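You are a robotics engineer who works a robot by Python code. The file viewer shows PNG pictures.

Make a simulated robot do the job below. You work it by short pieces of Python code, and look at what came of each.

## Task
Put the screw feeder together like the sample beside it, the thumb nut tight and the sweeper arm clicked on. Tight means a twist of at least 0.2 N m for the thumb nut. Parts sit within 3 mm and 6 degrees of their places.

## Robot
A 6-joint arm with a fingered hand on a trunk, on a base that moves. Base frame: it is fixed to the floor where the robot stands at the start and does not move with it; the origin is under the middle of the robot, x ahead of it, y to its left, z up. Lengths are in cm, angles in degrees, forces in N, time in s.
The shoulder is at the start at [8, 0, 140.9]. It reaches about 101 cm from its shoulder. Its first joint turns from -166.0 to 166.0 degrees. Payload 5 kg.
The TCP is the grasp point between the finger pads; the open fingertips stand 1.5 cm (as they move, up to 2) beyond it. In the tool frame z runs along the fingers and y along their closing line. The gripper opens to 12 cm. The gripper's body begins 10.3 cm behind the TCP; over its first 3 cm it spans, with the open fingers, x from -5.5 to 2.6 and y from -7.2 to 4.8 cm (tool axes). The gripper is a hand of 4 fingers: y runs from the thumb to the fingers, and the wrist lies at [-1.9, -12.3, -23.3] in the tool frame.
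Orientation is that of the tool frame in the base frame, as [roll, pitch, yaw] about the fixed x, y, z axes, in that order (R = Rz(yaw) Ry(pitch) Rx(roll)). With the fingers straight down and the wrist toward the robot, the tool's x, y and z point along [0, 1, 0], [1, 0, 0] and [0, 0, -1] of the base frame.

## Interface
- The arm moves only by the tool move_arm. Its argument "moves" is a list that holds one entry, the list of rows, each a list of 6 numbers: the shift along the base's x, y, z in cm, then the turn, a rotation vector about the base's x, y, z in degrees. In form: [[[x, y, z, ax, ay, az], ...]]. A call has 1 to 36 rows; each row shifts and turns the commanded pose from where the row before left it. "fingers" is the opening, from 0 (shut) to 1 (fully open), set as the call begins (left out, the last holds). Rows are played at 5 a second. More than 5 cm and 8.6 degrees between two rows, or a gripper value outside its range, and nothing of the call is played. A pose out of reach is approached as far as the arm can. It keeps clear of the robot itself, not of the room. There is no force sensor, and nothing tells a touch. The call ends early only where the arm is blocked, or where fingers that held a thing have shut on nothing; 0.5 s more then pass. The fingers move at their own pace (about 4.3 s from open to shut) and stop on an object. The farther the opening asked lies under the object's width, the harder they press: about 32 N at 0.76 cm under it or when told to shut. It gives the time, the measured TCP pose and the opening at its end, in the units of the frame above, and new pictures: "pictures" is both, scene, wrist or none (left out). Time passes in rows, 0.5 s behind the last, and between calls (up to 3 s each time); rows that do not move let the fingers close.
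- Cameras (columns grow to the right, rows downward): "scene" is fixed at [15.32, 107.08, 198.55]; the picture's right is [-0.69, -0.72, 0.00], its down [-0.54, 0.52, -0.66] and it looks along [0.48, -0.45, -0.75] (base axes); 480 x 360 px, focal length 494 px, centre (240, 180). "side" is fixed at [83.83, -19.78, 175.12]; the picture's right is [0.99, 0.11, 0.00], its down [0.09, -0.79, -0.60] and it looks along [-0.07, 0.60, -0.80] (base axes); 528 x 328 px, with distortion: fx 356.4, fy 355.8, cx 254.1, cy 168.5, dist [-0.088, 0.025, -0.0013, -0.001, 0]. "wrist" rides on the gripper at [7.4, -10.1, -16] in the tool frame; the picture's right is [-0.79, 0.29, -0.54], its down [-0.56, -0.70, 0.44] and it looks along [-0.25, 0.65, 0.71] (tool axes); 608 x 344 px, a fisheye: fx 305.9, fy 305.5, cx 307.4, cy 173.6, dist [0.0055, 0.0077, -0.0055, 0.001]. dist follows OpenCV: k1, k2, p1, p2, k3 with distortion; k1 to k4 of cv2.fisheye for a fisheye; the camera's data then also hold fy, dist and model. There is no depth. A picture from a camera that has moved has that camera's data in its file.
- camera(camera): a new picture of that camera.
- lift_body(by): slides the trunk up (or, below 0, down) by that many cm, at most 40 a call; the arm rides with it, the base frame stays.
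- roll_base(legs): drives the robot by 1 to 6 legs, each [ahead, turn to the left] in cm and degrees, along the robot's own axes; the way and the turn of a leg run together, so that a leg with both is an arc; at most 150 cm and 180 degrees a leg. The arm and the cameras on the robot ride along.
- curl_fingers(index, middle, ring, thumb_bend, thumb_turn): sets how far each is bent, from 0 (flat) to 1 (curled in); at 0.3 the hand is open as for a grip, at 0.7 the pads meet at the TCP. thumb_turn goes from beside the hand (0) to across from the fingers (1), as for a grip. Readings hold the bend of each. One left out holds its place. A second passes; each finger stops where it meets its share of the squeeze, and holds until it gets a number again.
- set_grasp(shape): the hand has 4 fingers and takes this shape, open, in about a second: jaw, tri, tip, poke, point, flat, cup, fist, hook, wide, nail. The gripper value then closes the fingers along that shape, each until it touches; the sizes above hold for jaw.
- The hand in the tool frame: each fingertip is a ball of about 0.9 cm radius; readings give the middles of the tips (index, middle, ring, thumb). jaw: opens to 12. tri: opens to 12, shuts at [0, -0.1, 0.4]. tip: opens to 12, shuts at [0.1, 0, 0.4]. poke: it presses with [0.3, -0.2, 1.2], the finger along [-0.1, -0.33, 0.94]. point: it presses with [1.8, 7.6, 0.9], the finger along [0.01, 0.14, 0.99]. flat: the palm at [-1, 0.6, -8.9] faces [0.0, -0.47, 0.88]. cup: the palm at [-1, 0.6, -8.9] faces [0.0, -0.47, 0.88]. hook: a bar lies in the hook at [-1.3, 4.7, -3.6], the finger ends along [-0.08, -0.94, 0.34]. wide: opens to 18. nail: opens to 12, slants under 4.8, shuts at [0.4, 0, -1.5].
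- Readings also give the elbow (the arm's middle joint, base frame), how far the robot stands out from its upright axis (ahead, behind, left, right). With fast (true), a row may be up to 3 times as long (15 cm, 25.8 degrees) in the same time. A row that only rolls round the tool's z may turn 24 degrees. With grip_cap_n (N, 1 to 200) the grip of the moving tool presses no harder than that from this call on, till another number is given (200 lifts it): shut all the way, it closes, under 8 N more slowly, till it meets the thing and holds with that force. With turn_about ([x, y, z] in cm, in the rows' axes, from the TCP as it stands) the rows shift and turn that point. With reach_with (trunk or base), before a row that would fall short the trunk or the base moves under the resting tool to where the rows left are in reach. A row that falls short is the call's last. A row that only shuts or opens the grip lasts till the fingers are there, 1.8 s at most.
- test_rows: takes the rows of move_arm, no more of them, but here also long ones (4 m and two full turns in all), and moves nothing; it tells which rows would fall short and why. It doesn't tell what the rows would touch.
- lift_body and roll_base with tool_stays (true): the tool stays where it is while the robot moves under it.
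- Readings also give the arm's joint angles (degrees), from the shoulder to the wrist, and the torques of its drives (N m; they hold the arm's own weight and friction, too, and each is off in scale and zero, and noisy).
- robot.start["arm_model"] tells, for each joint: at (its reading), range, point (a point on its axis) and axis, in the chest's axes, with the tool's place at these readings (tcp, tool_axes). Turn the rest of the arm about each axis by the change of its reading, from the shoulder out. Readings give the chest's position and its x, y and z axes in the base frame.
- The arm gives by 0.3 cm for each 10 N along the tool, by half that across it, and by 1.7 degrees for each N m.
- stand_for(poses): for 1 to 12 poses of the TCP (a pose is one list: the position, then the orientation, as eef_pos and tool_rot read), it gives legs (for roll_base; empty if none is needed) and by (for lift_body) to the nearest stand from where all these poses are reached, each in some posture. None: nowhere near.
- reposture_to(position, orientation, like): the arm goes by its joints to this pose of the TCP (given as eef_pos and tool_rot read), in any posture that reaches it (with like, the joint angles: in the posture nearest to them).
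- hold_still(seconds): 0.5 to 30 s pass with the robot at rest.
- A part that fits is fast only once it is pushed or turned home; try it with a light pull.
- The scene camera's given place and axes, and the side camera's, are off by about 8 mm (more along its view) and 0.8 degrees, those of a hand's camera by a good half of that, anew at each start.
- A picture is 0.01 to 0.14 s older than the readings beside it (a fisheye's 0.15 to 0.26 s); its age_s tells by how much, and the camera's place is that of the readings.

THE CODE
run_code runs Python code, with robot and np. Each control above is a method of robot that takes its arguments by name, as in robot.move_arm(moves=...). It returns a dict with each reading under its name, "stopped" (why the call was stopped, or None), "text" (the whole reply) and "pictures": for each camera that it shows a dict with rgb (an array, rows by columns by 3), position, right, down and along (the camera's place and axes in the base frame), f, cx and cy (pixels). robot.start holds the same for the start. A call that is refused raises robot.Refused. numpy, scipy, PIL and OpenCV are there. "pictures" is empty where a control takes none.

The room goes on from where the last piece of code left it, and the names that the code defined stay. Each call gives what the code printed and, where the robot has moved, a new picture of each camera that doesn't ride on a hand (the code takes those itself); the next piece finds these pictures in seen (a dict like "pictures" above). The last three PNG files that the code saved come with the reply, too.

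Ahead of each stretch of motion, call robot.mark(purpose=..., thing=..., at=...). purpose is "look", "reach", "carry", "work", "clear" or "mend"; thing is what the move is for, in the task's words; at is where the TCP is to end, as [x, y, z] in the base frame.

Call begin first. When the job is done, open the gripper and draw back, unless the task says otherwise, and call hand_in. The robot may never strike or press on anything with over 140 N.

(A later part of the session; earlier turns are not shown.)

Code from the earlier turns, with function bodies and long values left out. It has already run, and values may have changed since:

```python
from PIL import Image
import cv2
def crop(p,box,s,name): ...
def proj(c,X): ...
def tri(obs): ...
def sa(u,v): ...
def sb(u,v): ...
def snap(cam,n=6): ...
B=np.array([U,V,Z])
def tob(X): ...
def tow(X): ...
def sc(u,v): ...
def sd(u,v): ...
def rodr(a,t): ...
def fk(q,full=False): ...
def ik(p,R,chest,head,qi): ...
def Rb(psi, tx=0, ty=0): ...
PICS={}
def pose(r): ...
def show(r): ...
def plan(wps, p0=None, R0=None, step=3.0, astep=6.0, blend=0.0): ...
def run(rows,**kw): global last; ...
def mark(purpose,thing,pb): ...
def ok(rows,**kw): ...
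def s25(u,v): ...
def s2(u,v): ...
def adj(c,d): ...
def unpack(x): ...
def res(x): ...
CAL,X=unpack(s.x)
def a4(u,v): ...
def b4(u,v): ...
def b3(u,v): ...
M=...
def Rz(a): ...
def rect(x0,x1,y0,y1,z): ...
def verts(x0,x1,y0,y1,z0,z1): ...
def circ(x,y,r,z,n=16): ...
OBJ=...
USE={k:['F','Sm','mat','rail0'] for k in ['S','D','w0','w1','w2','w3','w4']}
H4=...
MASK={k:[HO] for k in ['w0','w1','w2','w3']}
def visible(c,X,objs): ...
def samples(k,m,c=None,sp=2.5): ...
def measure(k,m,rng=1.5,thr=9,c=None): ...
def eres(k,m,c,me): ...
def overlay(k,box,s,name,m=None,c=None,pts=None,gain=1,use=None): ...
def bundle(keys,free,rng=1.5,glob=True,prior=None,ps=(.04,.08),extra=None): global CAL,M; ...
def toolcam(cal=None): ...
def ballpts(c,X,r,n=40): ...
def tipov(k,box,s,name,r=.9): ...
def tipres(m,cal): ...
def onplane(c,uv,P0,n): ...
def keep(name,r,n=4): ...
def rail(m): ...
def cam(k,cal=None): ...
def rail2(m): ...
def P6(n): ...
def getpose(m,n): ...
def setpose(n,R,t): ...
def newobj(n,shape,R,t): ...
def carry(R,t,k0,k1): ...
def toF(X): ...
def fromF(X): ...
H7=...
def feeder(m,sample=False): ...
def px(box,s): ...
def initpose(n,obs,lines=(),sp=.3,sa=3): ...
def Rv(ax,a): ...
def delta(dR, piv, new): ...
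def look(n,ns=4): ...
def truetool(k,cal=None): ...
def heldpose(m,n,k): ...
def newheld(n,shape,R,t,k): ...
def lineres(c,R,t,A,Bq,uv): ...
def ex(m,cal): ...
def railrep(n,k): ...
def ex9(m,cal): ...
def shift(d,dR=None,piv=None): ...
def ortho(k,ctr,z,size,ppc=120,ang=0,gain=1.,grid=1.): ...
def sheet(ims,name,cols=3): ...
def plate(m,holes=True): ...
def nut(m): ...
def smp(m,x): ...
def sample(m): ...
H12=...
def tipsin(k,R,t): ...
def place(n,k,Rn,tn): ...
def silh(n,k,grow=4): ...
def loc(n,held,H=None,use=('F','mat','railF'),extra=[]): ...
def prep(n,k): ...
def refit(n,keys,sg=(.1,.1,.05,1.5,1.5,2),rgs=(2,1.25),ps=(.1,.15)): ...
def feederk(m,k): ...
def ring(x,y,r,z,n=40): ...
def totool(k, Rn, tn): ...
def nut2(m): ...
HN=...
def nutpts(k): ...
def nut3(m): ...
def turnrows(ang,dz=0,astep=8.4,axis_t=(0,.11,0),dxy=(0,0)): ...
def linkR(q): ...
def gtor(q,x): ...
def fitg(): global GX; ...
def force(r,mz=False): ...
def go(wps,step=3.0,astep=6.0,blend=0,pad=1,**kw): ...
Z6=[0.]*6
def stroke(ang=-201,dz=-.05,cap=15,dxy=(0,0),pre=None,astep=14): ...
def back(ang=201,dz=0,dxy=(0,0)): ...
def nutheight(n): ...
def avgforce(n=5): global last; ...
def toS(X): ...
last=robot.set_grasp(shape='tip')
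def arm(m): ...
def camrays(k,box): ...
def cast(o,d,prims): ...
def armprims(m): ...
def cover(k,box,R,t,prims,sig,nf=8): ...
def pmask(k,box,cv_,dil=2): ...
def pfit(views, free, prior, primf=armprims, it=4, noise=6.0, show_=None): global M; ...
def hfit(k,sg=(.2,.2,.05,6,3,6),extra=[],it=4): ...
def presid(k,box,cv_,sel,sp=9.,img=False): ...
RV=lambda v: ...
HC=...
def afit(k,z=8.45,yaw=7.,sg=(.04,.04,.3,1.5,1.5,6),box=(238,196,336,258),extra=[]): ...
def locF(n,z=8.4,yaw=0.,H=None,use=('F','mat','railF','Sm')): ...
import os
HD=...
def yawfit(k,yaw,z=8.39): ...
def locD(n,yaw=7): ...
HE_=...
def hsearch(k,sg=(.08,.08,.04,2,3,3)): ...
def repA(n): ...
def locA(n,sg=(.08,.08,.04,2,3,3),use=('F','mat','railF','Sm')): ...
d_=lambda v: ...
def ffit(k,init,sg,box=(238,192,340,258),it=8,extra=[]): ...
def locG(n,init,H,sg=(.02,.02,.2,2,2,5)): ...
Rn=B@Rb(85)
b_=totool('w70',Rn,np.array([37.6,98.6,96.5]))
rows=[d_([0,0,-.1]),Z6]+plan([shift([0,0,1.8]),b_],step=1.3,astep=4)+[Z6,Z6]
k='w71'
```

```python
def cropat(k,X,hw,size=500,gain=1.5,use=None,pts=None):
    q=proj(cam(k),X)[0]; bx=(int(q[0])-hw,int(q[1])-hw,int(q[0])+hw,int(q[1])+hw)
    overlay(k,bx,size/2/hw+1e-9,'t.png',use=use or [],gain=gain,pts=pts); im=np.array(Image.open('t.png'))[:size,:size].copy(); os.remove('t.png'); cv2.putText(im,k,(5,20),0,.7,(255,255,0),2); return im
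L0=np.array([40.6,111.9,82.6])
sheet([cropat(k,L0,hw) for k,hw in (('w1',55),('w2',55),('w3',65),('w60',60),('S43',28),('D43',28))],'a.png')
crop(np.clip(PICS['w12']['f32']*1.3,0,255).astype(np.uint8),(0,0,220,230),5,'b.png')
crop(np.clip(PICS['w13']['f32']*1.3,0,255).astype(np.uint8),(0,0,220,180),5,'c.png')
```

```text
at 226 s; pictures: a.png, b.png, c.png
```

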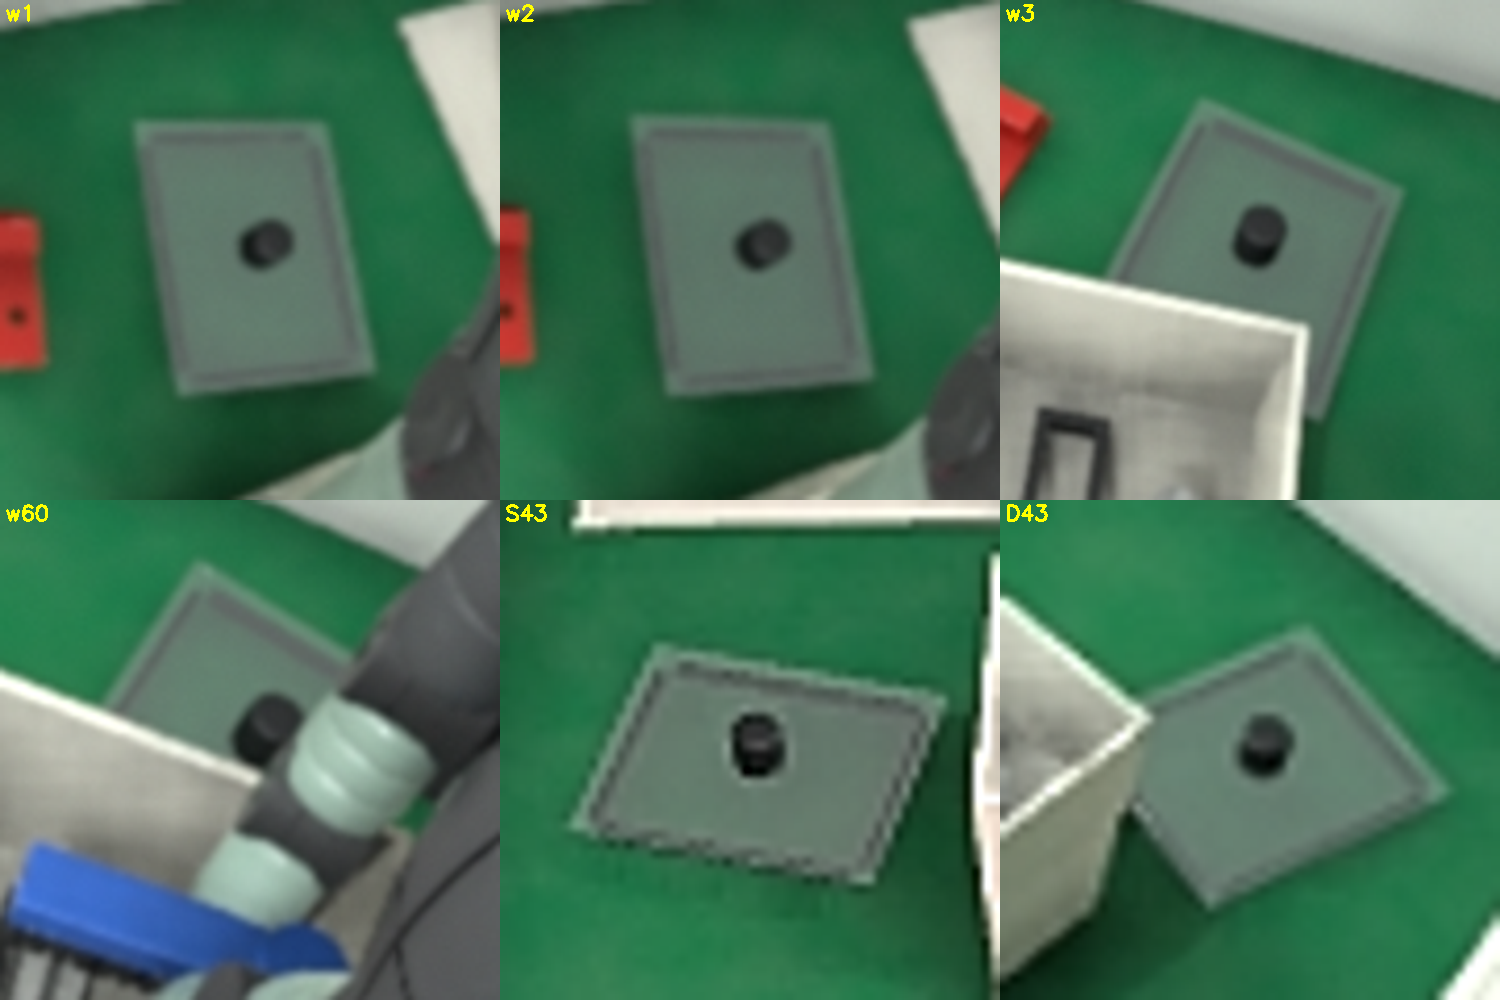

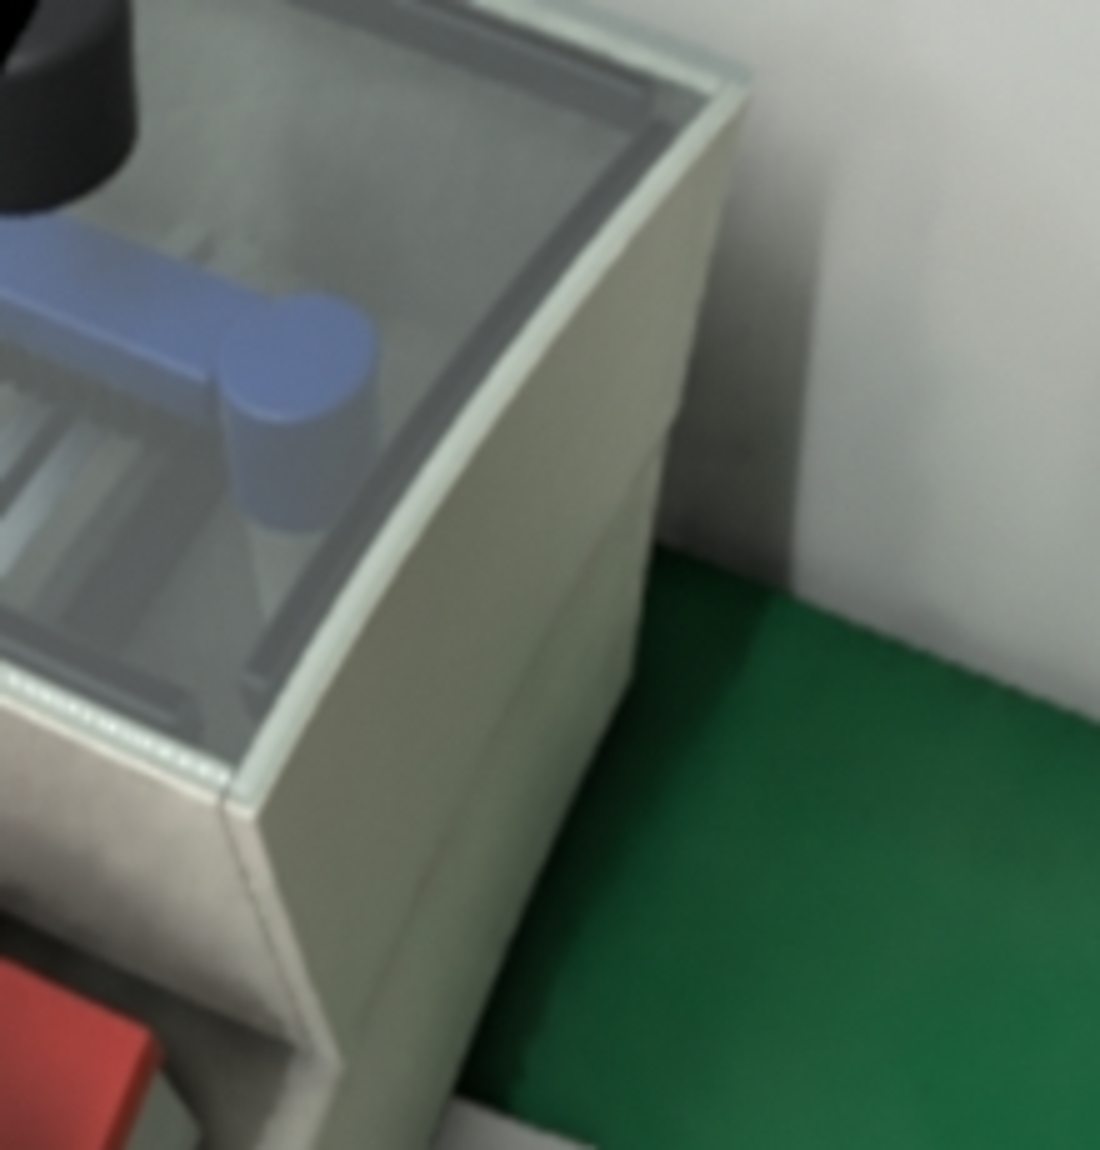

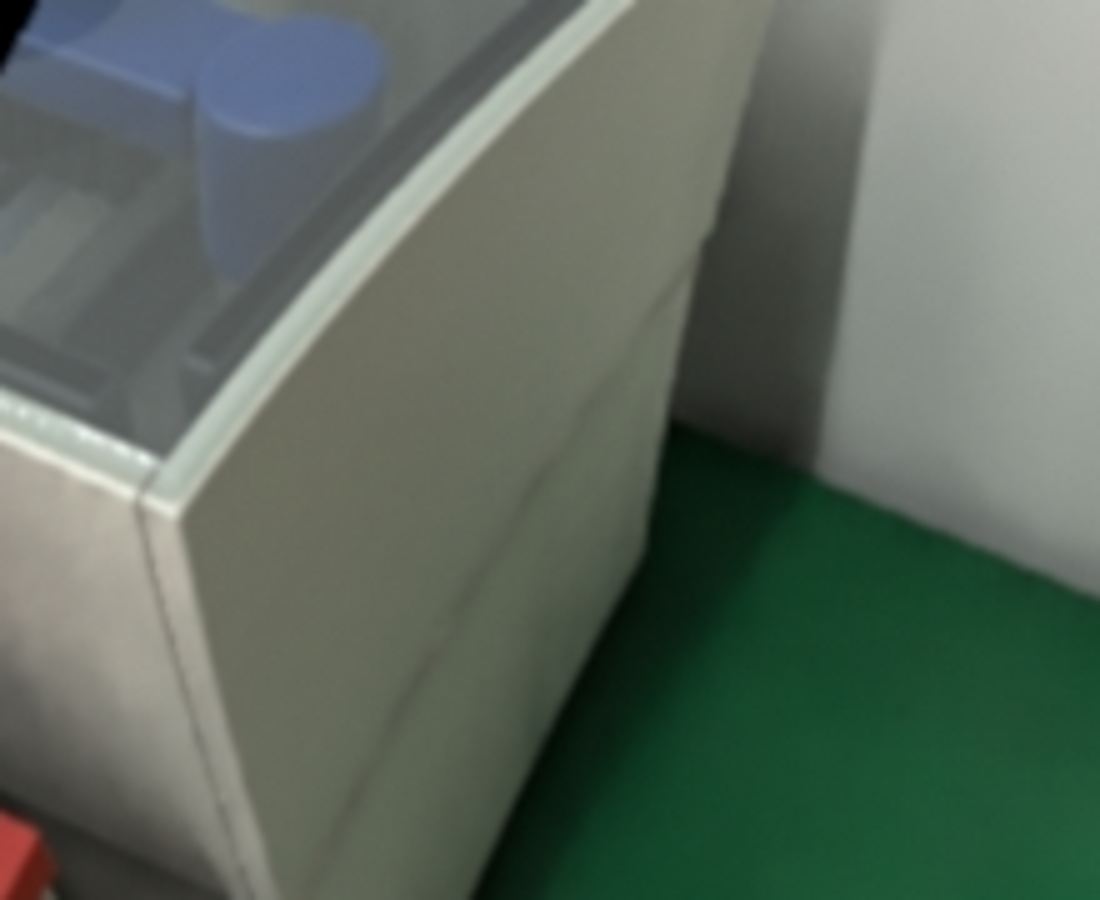

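```python
M.update(Lx=5.5,Ly=4.5,Lt=.3,Lk=1.9,Lr=.88,Lkx=0.,Lky=0.,Lu=40.6,Lv=111.9,Lz=82.4,La=76.)
def lidE(m,R,t,k):
    g=type('o',(),m); o=(tob(PICS[k]['position'])-t)@R; E=[]
    for s in(-1,1):
        z=0 if s*o[0]>g.Lx else g.Lt; E.append(((s*g.Lx,-g.Ly,z),(s*g.Lx,g.Ly,z)))
        z=0 if s*o[1]>g.Ly else g.Lt; E.append(((-g.Lx,s*g.Ly,z),(g.Lx,s*g.Ly,z)))
    a0=np.arctan2(o[1],o[0]); P_=lambda a,z:(g.Lkx+g.Lr*np.cos(a0+a),g.Lky+g.Lr*np.sin(a0+a),z); at=np.arccos(min(.9,g.Lr/np.hypot(o[0],o[1])))
    A=np.linspace(-at,at,13); E+=[(P_(A[i],g.Lt),P_(A[i+1],g.Lt)) for i in range(12)]
    A=np.linspace(at,2*np.pi-at,13); E+=[(P_(A[i],g.Lk),P_(A[i+1],g.Lk)) for i in range(12)]
    E+=[(P_(s*at,g.Lt),P_(s*at,g.Lk)) for s in(-1,1)]
    return R,t,np.array(E,float),np.zeros((0,6))
OBJ['lid0']=lambda m,k: lidE(m,Rz(m['La']),np.array([m['Lu'],m['Lv'],m['Lz']]),k)
KL=['w1','w2','w3','w29','w31','w46','w57','w71','S43','D43']
SAVE={k:(USE[k],MASK.get(k,[]),CAL.get(k)) for k in KL}
for k in KL:
    USE[k]=['F','Sm','mat','lid0']
    if k in('w46','w57','w71'): MASK[k]=[H12,HE_,HD,np.array([(240,195),(330,195),(330,260),(240,260)])]
    if k=='w71': MASK[k].append(np.array([(215,220),(300,220),(300,285),(215,285)]))
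fl=['Lu','Lv','Lz','La','Lx','Ly','Lt','Lk','Lr','Lkx','Lky']
for rg in (2.5,1.5,1.25): bundle(KL,fl,rg,glob=False,ps=(.15,.25),prior=dict(Lt=(.3,.1)))
sheet([cropat(k,L0,hw,use=['lid0','F']) for k,hw in (('w1',55),('w57',65),('w3',65),('w71',60),('S43',28),('D43',28))],'a.png')
```

```text
Lu=40.598(0.022) Lv=111.955(0.033) Lz=82.546(0.072) La=77.213(0.181) Lx=5.513(0.026) Ly=4.472(0.015) Lt=0.334(0.073) Lk=1.796(0.089) Lr=0.846(0.017) Lkx=0.051(0.033) Lky=-0.004(0.021)
w1 [-0.085  0.096 -0.096 -0.147 -0.001 -0.182]  n 259 med 0.09
w2 [-0.039 -0.052 -0.054  0.008  0.041 -0.037]  n 278 med 0.10
w3 [ 0.026 -0.055  0.081 -0.083 -0.019  0.058]  n 797 med 0.09
w29 [ 0.049 -0.034  0.129 -0.062 -0.07   0.11 ]  n 767 med 0.10
w31 [-0.136  0.048 -0.002  0.036  0.089  0.222]  n 757 med 0.11
w46 [ 0.021  0.009  0.035  0.241 -0.202 -0.399]  n 722 med 0.16
w57 [-0.14  -0.082  0.049 -0.022  0.27  -0.036]  n 633 med 0.13
w71 [-0.022 -0.007  0.042 -0.017  0.163 -0.135]  n 665 med 0.16
Lu=40.596(0.022) Lv=111.957(0.032) Lz=82.563(0.072) La=77.207(0.179) Lx=5.508(0.026) Ly=4.470(0.015) Lt=0.329(0.073) Lk=1.780(0.088) Lr=0.853(0.017) Lkx=0.049(0.032) Lky=-0.008(0.021)
w1 [-0.085  0.094 -0.102 -0.146  0.005 -0.176]  n 272 med 0.08
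w2 [-0.038 -0.054 -0.061  0.009  0.047 -0.031]  n 297 med 0.10
w3 [ 0.038 -0.055  0.068 -0.075 -0.02   0.064]  n 870 med 0.10
w29 [ 0.051 -0.033  0.125 -0.065 -0.066  0.124]  n 768 med 0.10
w31 [-0.134  0.049 -0.006  0.033  0.093  0.237]  n 755 med 0.10
w46 [ 0.013  0.006  0.027  0.246 -0.181 -0.405]  n 700 med 0.13
w57 [-0.14  -0.085  0.046 -0.023  0.275 -0.038]  n 654 med 0.13
w71 [-0.04  -0.019  0.028 -0.022  0.204 -0.153]  n 671 med 0.14
Lu=40.594(0.022) Lv=111.955(0.032) Lz=82.562(0.072) La=77.209(0.179) Lx=5.508(0.026) Ly=4.469(0.015) Lt=0.333(0.073) Lk=1.784(0.088) Lr=0.853(0.017) Lkx=0.050(0.032) Lky=-0.008(0.021)
w1 [-0.085  0.094 -0.103 -0.148  0.006 -0.175]  n 272 med 0.08
w2 [-0.037 -0.053 -0.061  0.01   0.047 -0.03 ]  n 297 med 0.10
w3 [ 0.041 -0.05   0.065 -0.062 -0.023  0.067]  n 889 med 0.10
w29 [ 0.052 -0.033  0.126 -0.067 -0.069  0.126]  n 753 med 0.10
w31 [-0.133  0.048 -0.007  0.03   0.092  0.239]  n 744 med 0.11
w46 [ 0.011  0.005  0.025  0.246 -0.177 -0.407]  n 688 med 0.12
w57 [-0.142 -0.082  0.047 -0.019  0.28  -0.032]  n 640 med 0.12
w71 [-0.045 -0.02   0.026 -0.023  0.213 -0.156]  n 660 med 0.13
at 226 s; pictures: a.png
```

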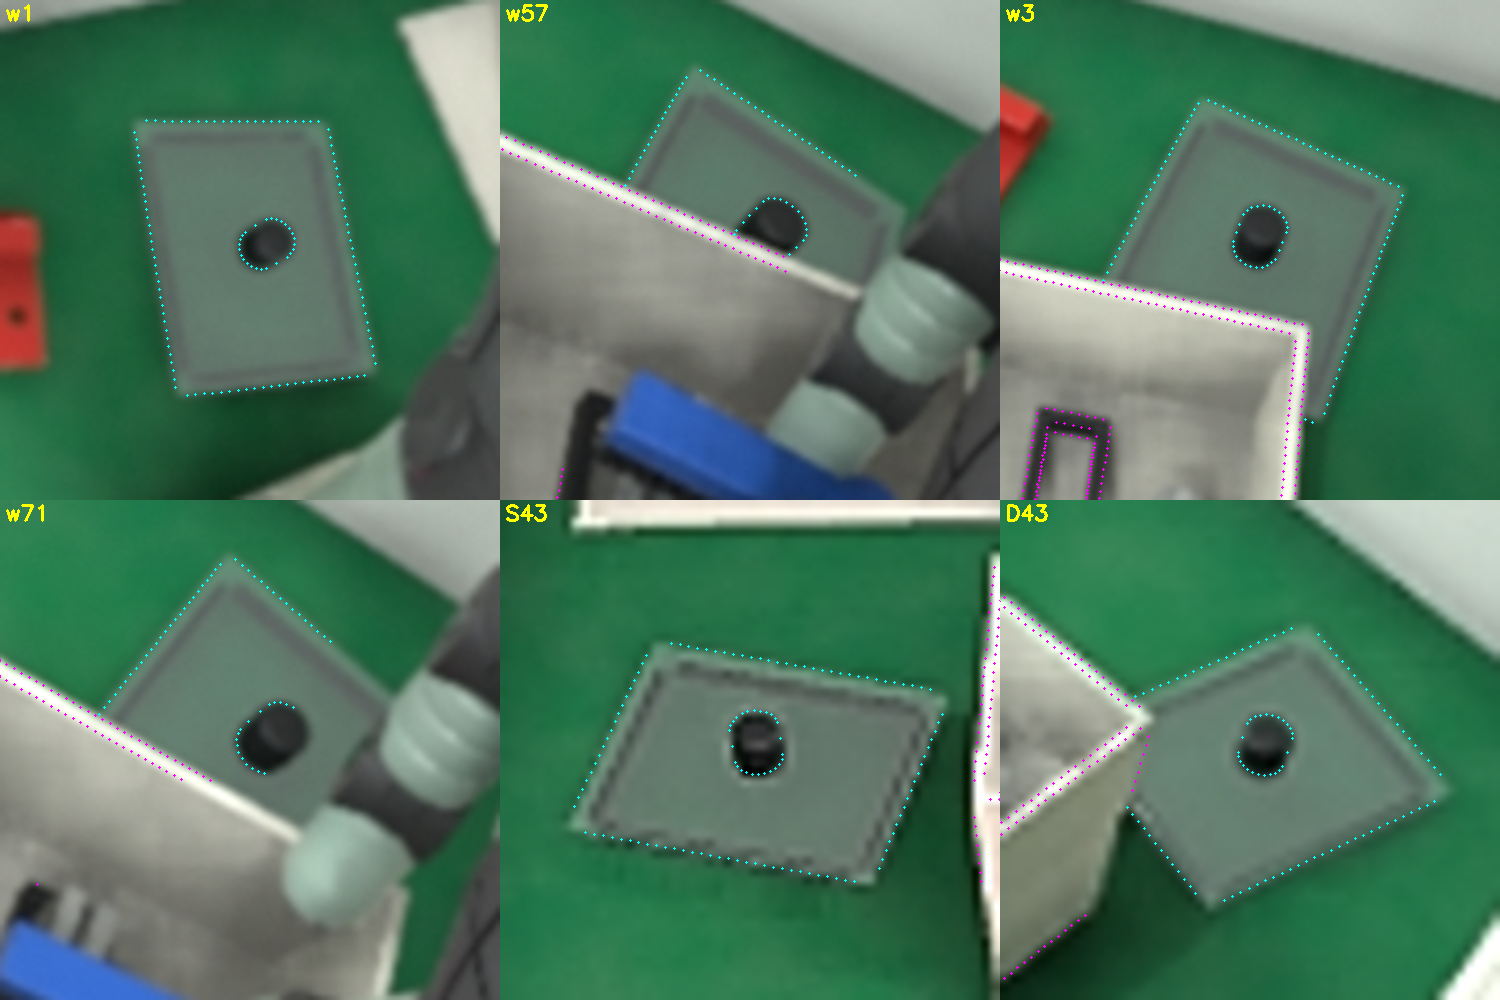

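```python
print(last.keys())
for k in ('w22','w23','w24','w25','w26'): print(k,PICS[k]['r']['fingertips'],[v for a,v in PICS[k]['r'].items() if 'open' in a or 'width' in a], tob(PICS[k]['tp']))
ch=np.array([57.35,-.18,154.86]); print(tob(ch+[8,0,0]))
for dz in (0,-8):
  for psi in (30,50,90,110,125,140,155):
    try: print(dz,psi,np.round(ik(tow(np.array([40.6,112,96.5+dz*1.53])),Rb(psi),ch+[0,0,dz],0.,last['joint angles'])[0] ,0), np.round(ik(tow(np.array([40.6,112,96.5+dz*1.53])),Rb(psi),ch+[0,0,dz],0.,last['joint angles'])[1],2))
    except Exception as e: print(e)
for psi in (13,33,48,63,78,133,153): print(psi,ik(tow(np.array([35.4,98.5,95])),Rb(psi),ch+[0,0,-8],0.,last['joint angles']))
print([(j.get('range')) for j in robot.start['arm_model']['joints']] if 'joints' in robot.start['arm_model'] else robot.start['arm_model'])
```

```text
dict_keys(['stopped', 'text', 'time_s', 'eef_pos', 'tool_rot', 'width', 'shape', 'bend', 'fingertips', 'joint angles', 'joint torques', 'elbow', "joints allow a turn about the tool's z of", 'trunk travel left (down, up)', 'robot x, y, heading', 'stands out', 'chest position', 'chest axes', 'pictures'])
w22 [[1.21, 2.85, 0.51], [-1.03, 2.76, 0.53], [-3.29, -0.89, -6.53], [-0.01, -2.83, 0.34]] [3.77] [49.593 94.017 84.59 ]
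w23 [[1.15, 1.76, 0.51], [-1.21, 1.46, 0.38], [-3.29, -0.78, -6.99], [0.0, -2.08, 0.34]] [1.91] [49.592 94.003 84.57 ]
w24 [[1.15, 1.76, 0.51], [-1.08, 1.48, 0.44], [-3.28, -0.55, -7.82], [-0.05, -2.05, 0.27]] [1.75] [38.116 89.55  95.27 ]
w25 [[1.15, 1.76, 0.51], [-1.08, 1.48, 0.44], [-3.28, -0.55, -7.82], [-0.05, -2.05, 0.27]] [1.75] [38.289 89.672 94.1  ]
w26 [[1.08, 1.61, 0.53], [-1.08, 1.48, 0.44], [-3.28, -0.55, -7.82], [-0.09, -2.01, 0.29]] [1.69] [38.2   89.547 93.67 ]
[ 47.527  44.853 154.86 ]
0 30 [-62.  37.   0.  51. -36. -80.  80.] 0.0
0 50 [-60.  30.   0.  63. -31. -72.  57.] 0.0
0 90 [-52.  25.   0.  71.  -4. -60.   6.] 0.0
0 110 [-47.  27.   0.  68.  13. -61. -22.] 0.0
0 125 [-45.  31.   0.  62.  24. -64. -42.] 0.0
0 140 [-43.  36.   0.  53.  31. -68. -60.] 0.0
0 155 [-42.  43.   0.  40.  36. -72. -78.] 0.0
-8 30 [-62.  40.   0.  39. -38. -72.  86.] 0.0
-8 50 [-60.  31.   0.  54. -32. -65.  62.] 0.0
-8 90 [-52.  26.   0.  63.  -4. -52.   7.] 0.0
-8 110 [-47.  28.   0.  60.  14. -53. -24.] 0.0
-8 125 [-45.  32.   0.  53.  25. -57. -45.] 0.0
-8 140 [-43.  38.   0.  43.  34. -61. -65.] 0.0
-8 155 [-42.  51.   0.  16.  41. -60. -88.] 0.0
13 (array([ -72.293,   25.246,    0.   ,   82.362,  -39.157, -111.641,   89.151]), np.float64(4.8936103130099406e-14))
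33 (array([ -71.76 ,   19.176,    0.   ,   91.885,  -37.603, -102.215,   71.08 ]), np.float64(1.2138237531908855e-14))
48 (array([-70.141,  15.171,   0.   ,  97.8  , -33.379, -94.784,  57.299]), np.float64(2.8089266274084647e-14))
63 (array([-67.421,  11.947,   0.   , 102.337, -26.554, -87.773,  42.601]), np.float64(4.1805498282145204e-13))
78 (array([-63.741,   9.81 ,   0.   , 105.229, -17.267, -82.102,  26.528]), np.float64(5.810065219487985e-11))
133 (array([-49.415,  13.66 ,   0.   ,  99.95 ,  22.918, -84.171, -36.38 ]), np.float64(8.308068547655155e-11))
153 (array([-46.862,  18.748,   0.   ,  92.528,  32.317, -91.864, -55.894]), np.float64(1.4161367144196988e-12))
{'at': [-77.58, 51.55, 0.0, 79.26, -40.46, -115.09, 54.69], 'range': [[-164.0, 164.0], [-66.0, 124.0], [0.0, 0.0], [2.0, 147.0], [-164.0, 164.0], [-115.0, 115.0], [-172.0, 172.0]], 'point': [[7.99, -0.04, 10.51], [7.99, -0.03, 0.01], [10.05, 9.31, -7.59], [15.37, 33.46, -22.27], [17.69, 43.97, -18.09], [21.45, 61.05, -2.98], [25.66, 61.05, -8.57]], 'axis': [[0.0001, 0.0002, -1.0], [0.9766, -0.2151, 0.0], [0.0, 0.0, 0.0], [0.9766, -0.2151, 0.0], [0.1628, 0.739, 0.6538], [0.6518, -0.578, 0.491], [0.6018, 0.0003, -0.7987]], 'slides': [False, False, False, False, False, False, False], 'tcp': [33.74, 63.0, -26.28], 'tool_axes': [[-0.0001, 1.0, 0.0002], [1.0, 0.0001, 0.0], [0.0, 0.0002, -1.0]]}
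at 226 s; pictures: none, as the robot has not moved
```

```python
for k,(u_,m_,c_) in SAVE.items(): USE[k]=u_
M.update(Lkx=0.,Lky=0.,Lx=5.5,Ly=4.48,Lv=111.975)
RnL=B@Rb(130,-3.5); KN=np.array([M['Lu'],M['Lv'],83.92]); tnL=KN-RnL@[0,.15,.42]; print(tnL)
mark('reach','lid',tnL)
last=robot.set_grasp(shape='tri'); show(last)
b_=totool('w71',RnL,tnL+[0,0,12.2])
go([b_],step=2.2,astep=6,pad=0,fingers=0.27,grip_cap_n=10)
last=robot.lift_body(by=-8); show(last)
look(72); k='w72'; MASK[k]=[H4,H7,HN]; USE[k]=['F','mat','Sm','lid0']
overlay(k,(0,0,608,344),2.5,'b.png',gain=1.3)
```

```text
[ 40.707 111.841  84.33 ]
t 226.7 tcp_b [37.482 98.571 96.68 ] psi 84.90 z [-0.007  0.004 -1.   ] w 11.21 stop None
   q [-59.1, 6.4, 0.0, 98.7, -10.7, -69.4, 17.9] tq [-2.12, 20.86, -1.38, 10.63, -0.14, 1.34, 0.02] chest [57.38, -0.17, 154.86]
   tips [[1.09, 6.62, 0.43], [-1.13, 6.17, 0.41], [-3.28, -0.8, -6.59], [-0.02, -6.87, 0.38]] [0.31, 0.34, 0.95, 0.3, 0.97]
every row is in reach
t 229.3 tcp_b [ 40.643 111.786  96.61 ] psi 130.09 z [-0.038  0.043 -0.998] w 3.31 stop None
   q [-43.5, 30.1, 0.0, 62.4, 29.7, -64.2, -49.8] tq [-1.97, 32.43, -1.21, 9.54, 0.94, 0.65, 0.04] chest [57.36, -0.18, 154.86]
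   tips [[1.07, 2.52, 0.51], [-1.16, 2.46, 0.44], [-3.28, -0.8, -6.59], [-0.01, -2.72, 0.33]] [0.59, 0.59, 0.95, 0.59, 1.0]
   force [ 0.19 -0.46 -0.47  0.02  0.05]
t 230.8 tcp_b [ 40.684 111.729  88.63 ] psi 130.00 z [-0.038  0.045 -0.998] w 3.33 stop None
   q [-43.5, 30.2, 0.0, 62.3, 29.8, -64.2, -49.8] tq [-2.93, 32.85, -1.49, 10.05, 0.9, 0.91, 0.02] chest [57.2, -0.2, 146.9]
   tips [[1.07, 2.52, 0.51], [-1.09, 2.59, 0.48], [-3.28, -0.8, -6.59], [-0.01, -2.72, 0.33]] [0.59, 0.59, 0.95, 0.59, 1.0]
he [  7.169  -9.951 -16.098] [  34.666  -48.069 -140.469]
at 231 s; pictures: scene, side, b.png
```

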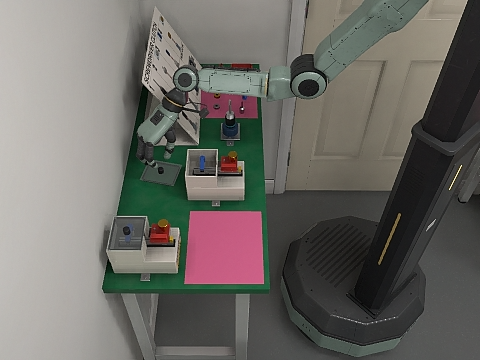

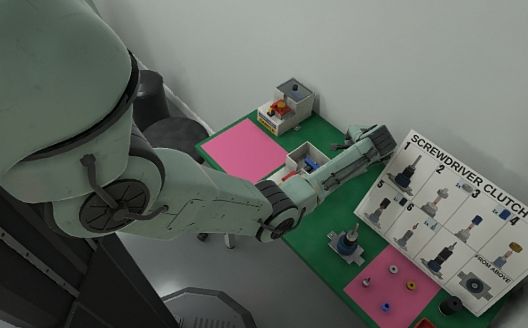

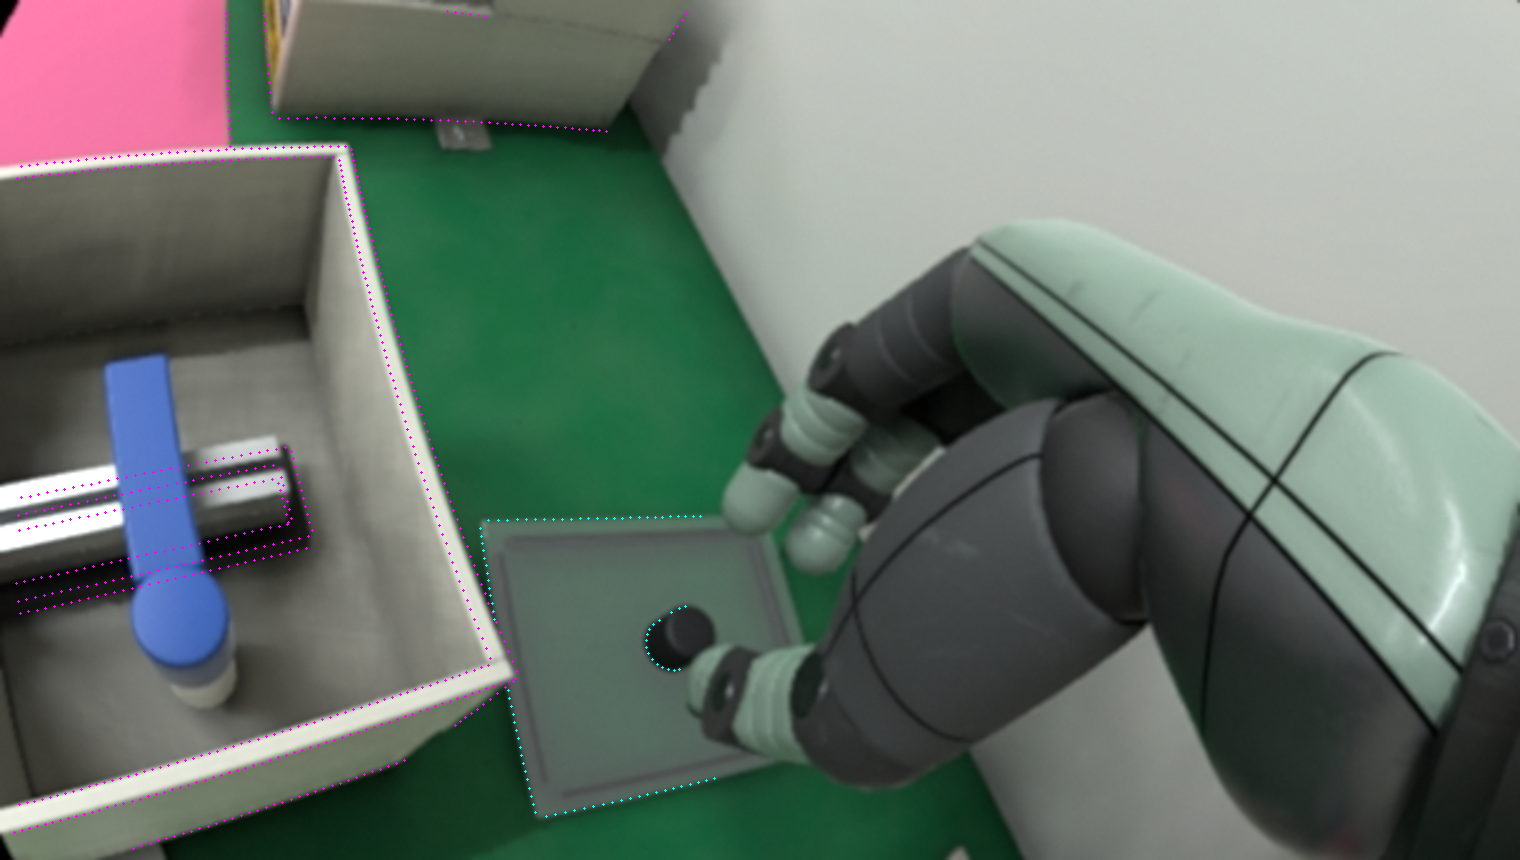

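```python
HT=np.array([s25(*p) for p in [(1520,860),(1280,860),(1140,650),(980,760),(880,800),(740,760),(685,720),(678,670),(700,640),(725,633),(810,630),(775,560),(712,520),(715,470),(830,310),(1000,205),(1100,215),(1400,330),(1520,430)]])
k='w72'; MASK[k]=[HT,silh('af_',k,4)]; USE[k]=['F','mat','Sm','lid0','railF']
for kk in KL: USE[kk]=['F','Sm','mat','lid0']
for rg in (2,1.25): bundle(KL+[k],fl[:9],rg,glob=False,ps=(.15,.25),prior=dict(Lt=(.3,.1)))
print(tipsin(k,*OBJ['lid0'](M,k)[:2]))
KN=np.array([M['Lu'],M['Lv'],M['Lz']+M['Lt']+1.0]); tnL=KN-RnL@[0,.15,.42]; print(KN,tnL,M['Lz']+M['Lk'])
b_=totool(k,RnL,tnL); mark('reach','lid',b_[0])
go([b_],step=1.3,pad=2,fingers=0.22)
look(73); k='w73'; MASK[k]=[HT,H12,silh('af_',k,4)]; USE[k]=['F','mat','Sm','lid0','railF']
for rg in (3,2,1.25): bundle([k],[],rg,glob=False,ps=(.15,.3))
print(tipsin(k,Rz(40),OBJ['lid0'](M,k)[1]))
overlay(k,(100,100,420,344),4,'b.png',gain=1.5)
overlay('S73',(130,135,190,195),16,'c.png',gain=1.5,use=['lid0'])
```

```text
Lu=40.611(0.013) Lv=111.984(0.022) Lz=82.550(0.061) La=77.213(0.139) Lx=5.494(0.021) Ly=4.476(0.011) Lt=0.314(0.066) Lk=1.803(0.060) Lr=0.850(0.013)
w1 [-0.081  0.093 -0.097 -0.139 -0.008 -0.189]  n 271 med 0.09
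w2 [-0.034 -0.054 -0.057  0.017  0.035 -0.042]  n 294 med 0.10
w3 [ 0.034 -0.055  0.077 -0.086 -0.026  0.063]  n 826 med 0.09
w29 [ 0.042 -0.042  0.121 -0.081 -0.037  0.098]  n 795 med 0.10
w31 [-0.142  0.041 -0.01   0.019  0.118  0.214]  n 785 med 0.11
w46 [ 0.017  0.004  0.03   0.236 -0.191 -0.403]  n 723 med 0.15
w57 [-0.138 -0.087  0.046 -0.032  0.27  -0.038]  n 655 med 0.13
w71 [-0.031 -0.02   0.033 -0.032  0.185 -0.149]  n 677 med 0.15
w72 [ 0.072  0.045  0.131 -0.004 -0.21   0.108]  n 806 med 0.16
Lu=40.612(0.013) Lv=111.984(0.022) Lz=82.558(0.061) La=77.195(0.138) Lx=5.493(0.021) Ly=4.477(0.011) Lt=0.308(0.066) Lk=1.798(0.060) Lr=0.850(0.013)
w1 [-0.081  0.093 -0.1   -0.138 -0.006 -0.189]  n 272 med 0.09
w2 [-0.033 -0.052 -0.06   0.021  0.037 -0.041]  n 297 med 0.10
w3 [ 0.042 -0.058  0.066 -0.078 -0.024  0.062]  n 884 med 0.10
w29 [ 0.043 -0.042  0.121 -0.087 -0.037  0.108]  n 757 med 0.10
w31 [-0.142  0.04  -0.011  0.011  0.121  0.223]  n 746 med 0.10
w46 [ 0.013  0.004  0.026  0.241 -0.181 -0.406]  n 689 med 0.13
w57 [-0.141 -0.085  0.047 -0.026  0.276 -0.032]  n 640 med 0.13
w71 [-0.041 -0.022  0.029 -0.03   0.203 -0.154]  n 661 med 0.14
w72 [ 0.071  0.044  0.129 -0.004 -0.202  0.101]  n 805 med 0.15
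true tcp [ 40.735 111.857  88.537] read [ 40.684 111.729  88.63 ]
[[ 0.585  2.528  5.619]
 [ 2.348  1.279  5.645]
 [ 1.826 -3.083 12.499]
 [-1.718 -2.303  5.492]]
[ 40.612 111.984  83.866] [ 40.724 111.85   84.276] 84.35641662041326
every row is in reach
t 232.9 tcp_b [ 40.581 111.576  84.43 ] psi 130.19 z [-0.037  0.042 -0.998] w 2.73 stop None
   q [-43.5, 31.3, 0.0, 53.4, 31.8, -57.6, -54.3] tq [-2.2, 29.73, -1.58, 8.09, 0.75, 0.78, -0.04] chest [57.19, -0.23, 146.9]
   tips [[1.09, 2.21, 0.5], [-1.08, 2.32, 0.45], [-3.28, -0.77, -6.48], [-0.01, -2.22, 0.3]] [0.61, 0.61, 0.95, 0.6, 1.0]
   force [-0.79  1.92 -5.19  0.04  0.05]
he [  7.099 -10.053 -16.094] [  34.749  -48.021 -140.744]

w73 [-0.068  0.006 -0.176  0.169  0.108 -0.003]  n 482 med 0.39

w73 [-0.038  0.    -0.156  0.105 -0.115  0.038]  n 458 med 0.32

w73 [-0.05   0.007 -0.178  0.174 -0.01   0.024]  n 402 med 0.22
true tcp [ 40.643 111.47   84.549] read [ 40.581 111.576  84.43 ]
[[-1.408  1.816  1.624]
 [ 0.762  1.933  1.673]
 [ 3.    -1.545  8.404]
 [-0.288 -2.613  1.562]]
at 233 s; pictures: scene, side, b.png, c.png
```

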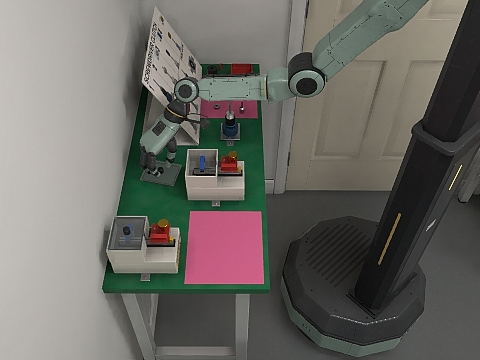

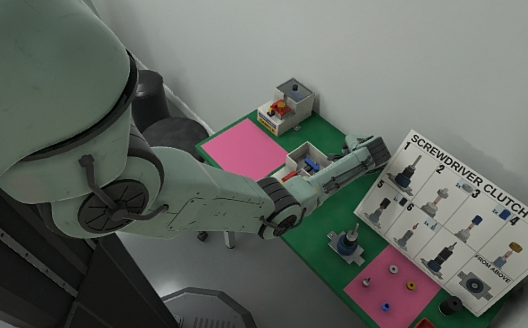

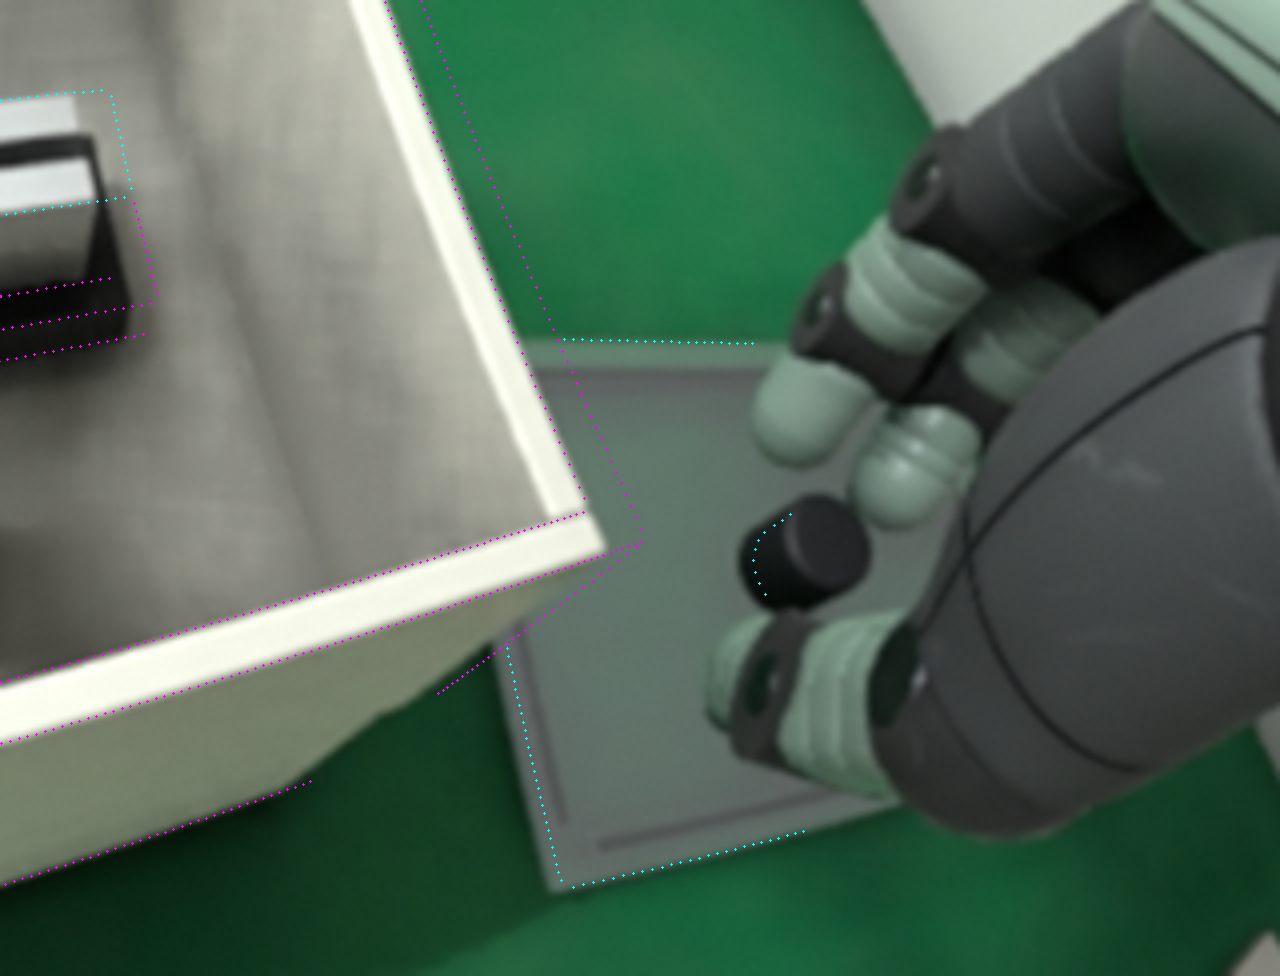

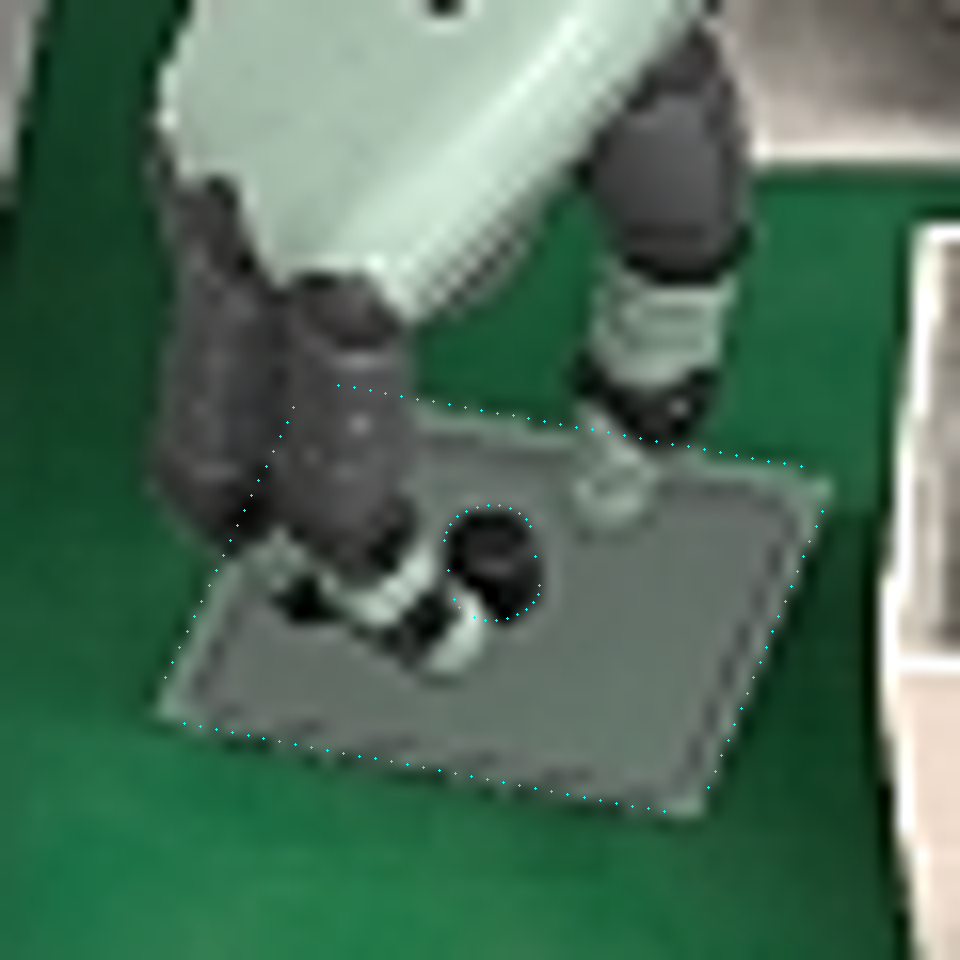

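```python
k='w73'
def relocal(k,rng=.4,n=5):
    best=(-1,)
    for du in np.linspace(-rng,rng,n):
        for dv in np.linspace(-rng,rng,n):
            CAL[k]=np.zeros(6); c0=cam(k)['position']; Jc=[]
            for i in range(3):
                CAL[k]=np.eye(6)[i]*.1; Jc.append((cam(k)['position']-c0)/.1)
            CAL[k]=np.r_[np.linalg.solve(np.array(Jc).T,[du,dv,0]),0,0,0]; sc=sum(v[4].sum() for v in measure(k,M,2.).values())
            if sc>best[0]: best=(sc,du,dv,CAL[k].copy())
    print(best[:3]); CAL[k]=best[3]
    for rg in (3,2,1.25): bundle([k],[],rg,glob=False,ps=(.2,.3))
relocal(k,.3)
print(tipsin(k,Rz(40),OBJ['lid0'](M,k)[1]))
overlay(k,(0,0,608,344),2.5,'b.png',gain=1.3)
crop(PICS['S73'],(120,0,260,190),6,'c.png')
d=np.abs(PICS['S73']['f32']-PICS['S43']['f32']).max(2); d2=np.abs(PICS['D73']['f32']-PICS['D71']['f32']).max(2)
Image.fromarray(np.clip(np.hstack([d[:328],d2])*4,0,255).astype(np.uint8)).resize((1512,492)).save('a.png')
```

```text
(np.float32(506.21307), np.float64(0.0), np.float64(0.14999999999999997))

w73 [ 0.198 -0.058  0.034 -0.067 -0.174  0.154]  n 632 med 0.20

w73 [ 0.199 -0.058  0.031 -0.065 -0.176  0.154]  n 626 med 0.18

w73 [ 0.201 -0.057  0.028 -0.054 -0.185  0.155]  n 576 med 0.14
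true tcp [ 40.687 111.727  84.515] read [ 40.581 111.576  84.43 ]
[[-1.205  1.985  1.583]
 [ 0.965  2.098  1.626]
 [ 3.213 -1.356  8.366]
 [-0.095 -2.446  1.538]]
at 233 s; pictures: b.png, c.png, a.png
```

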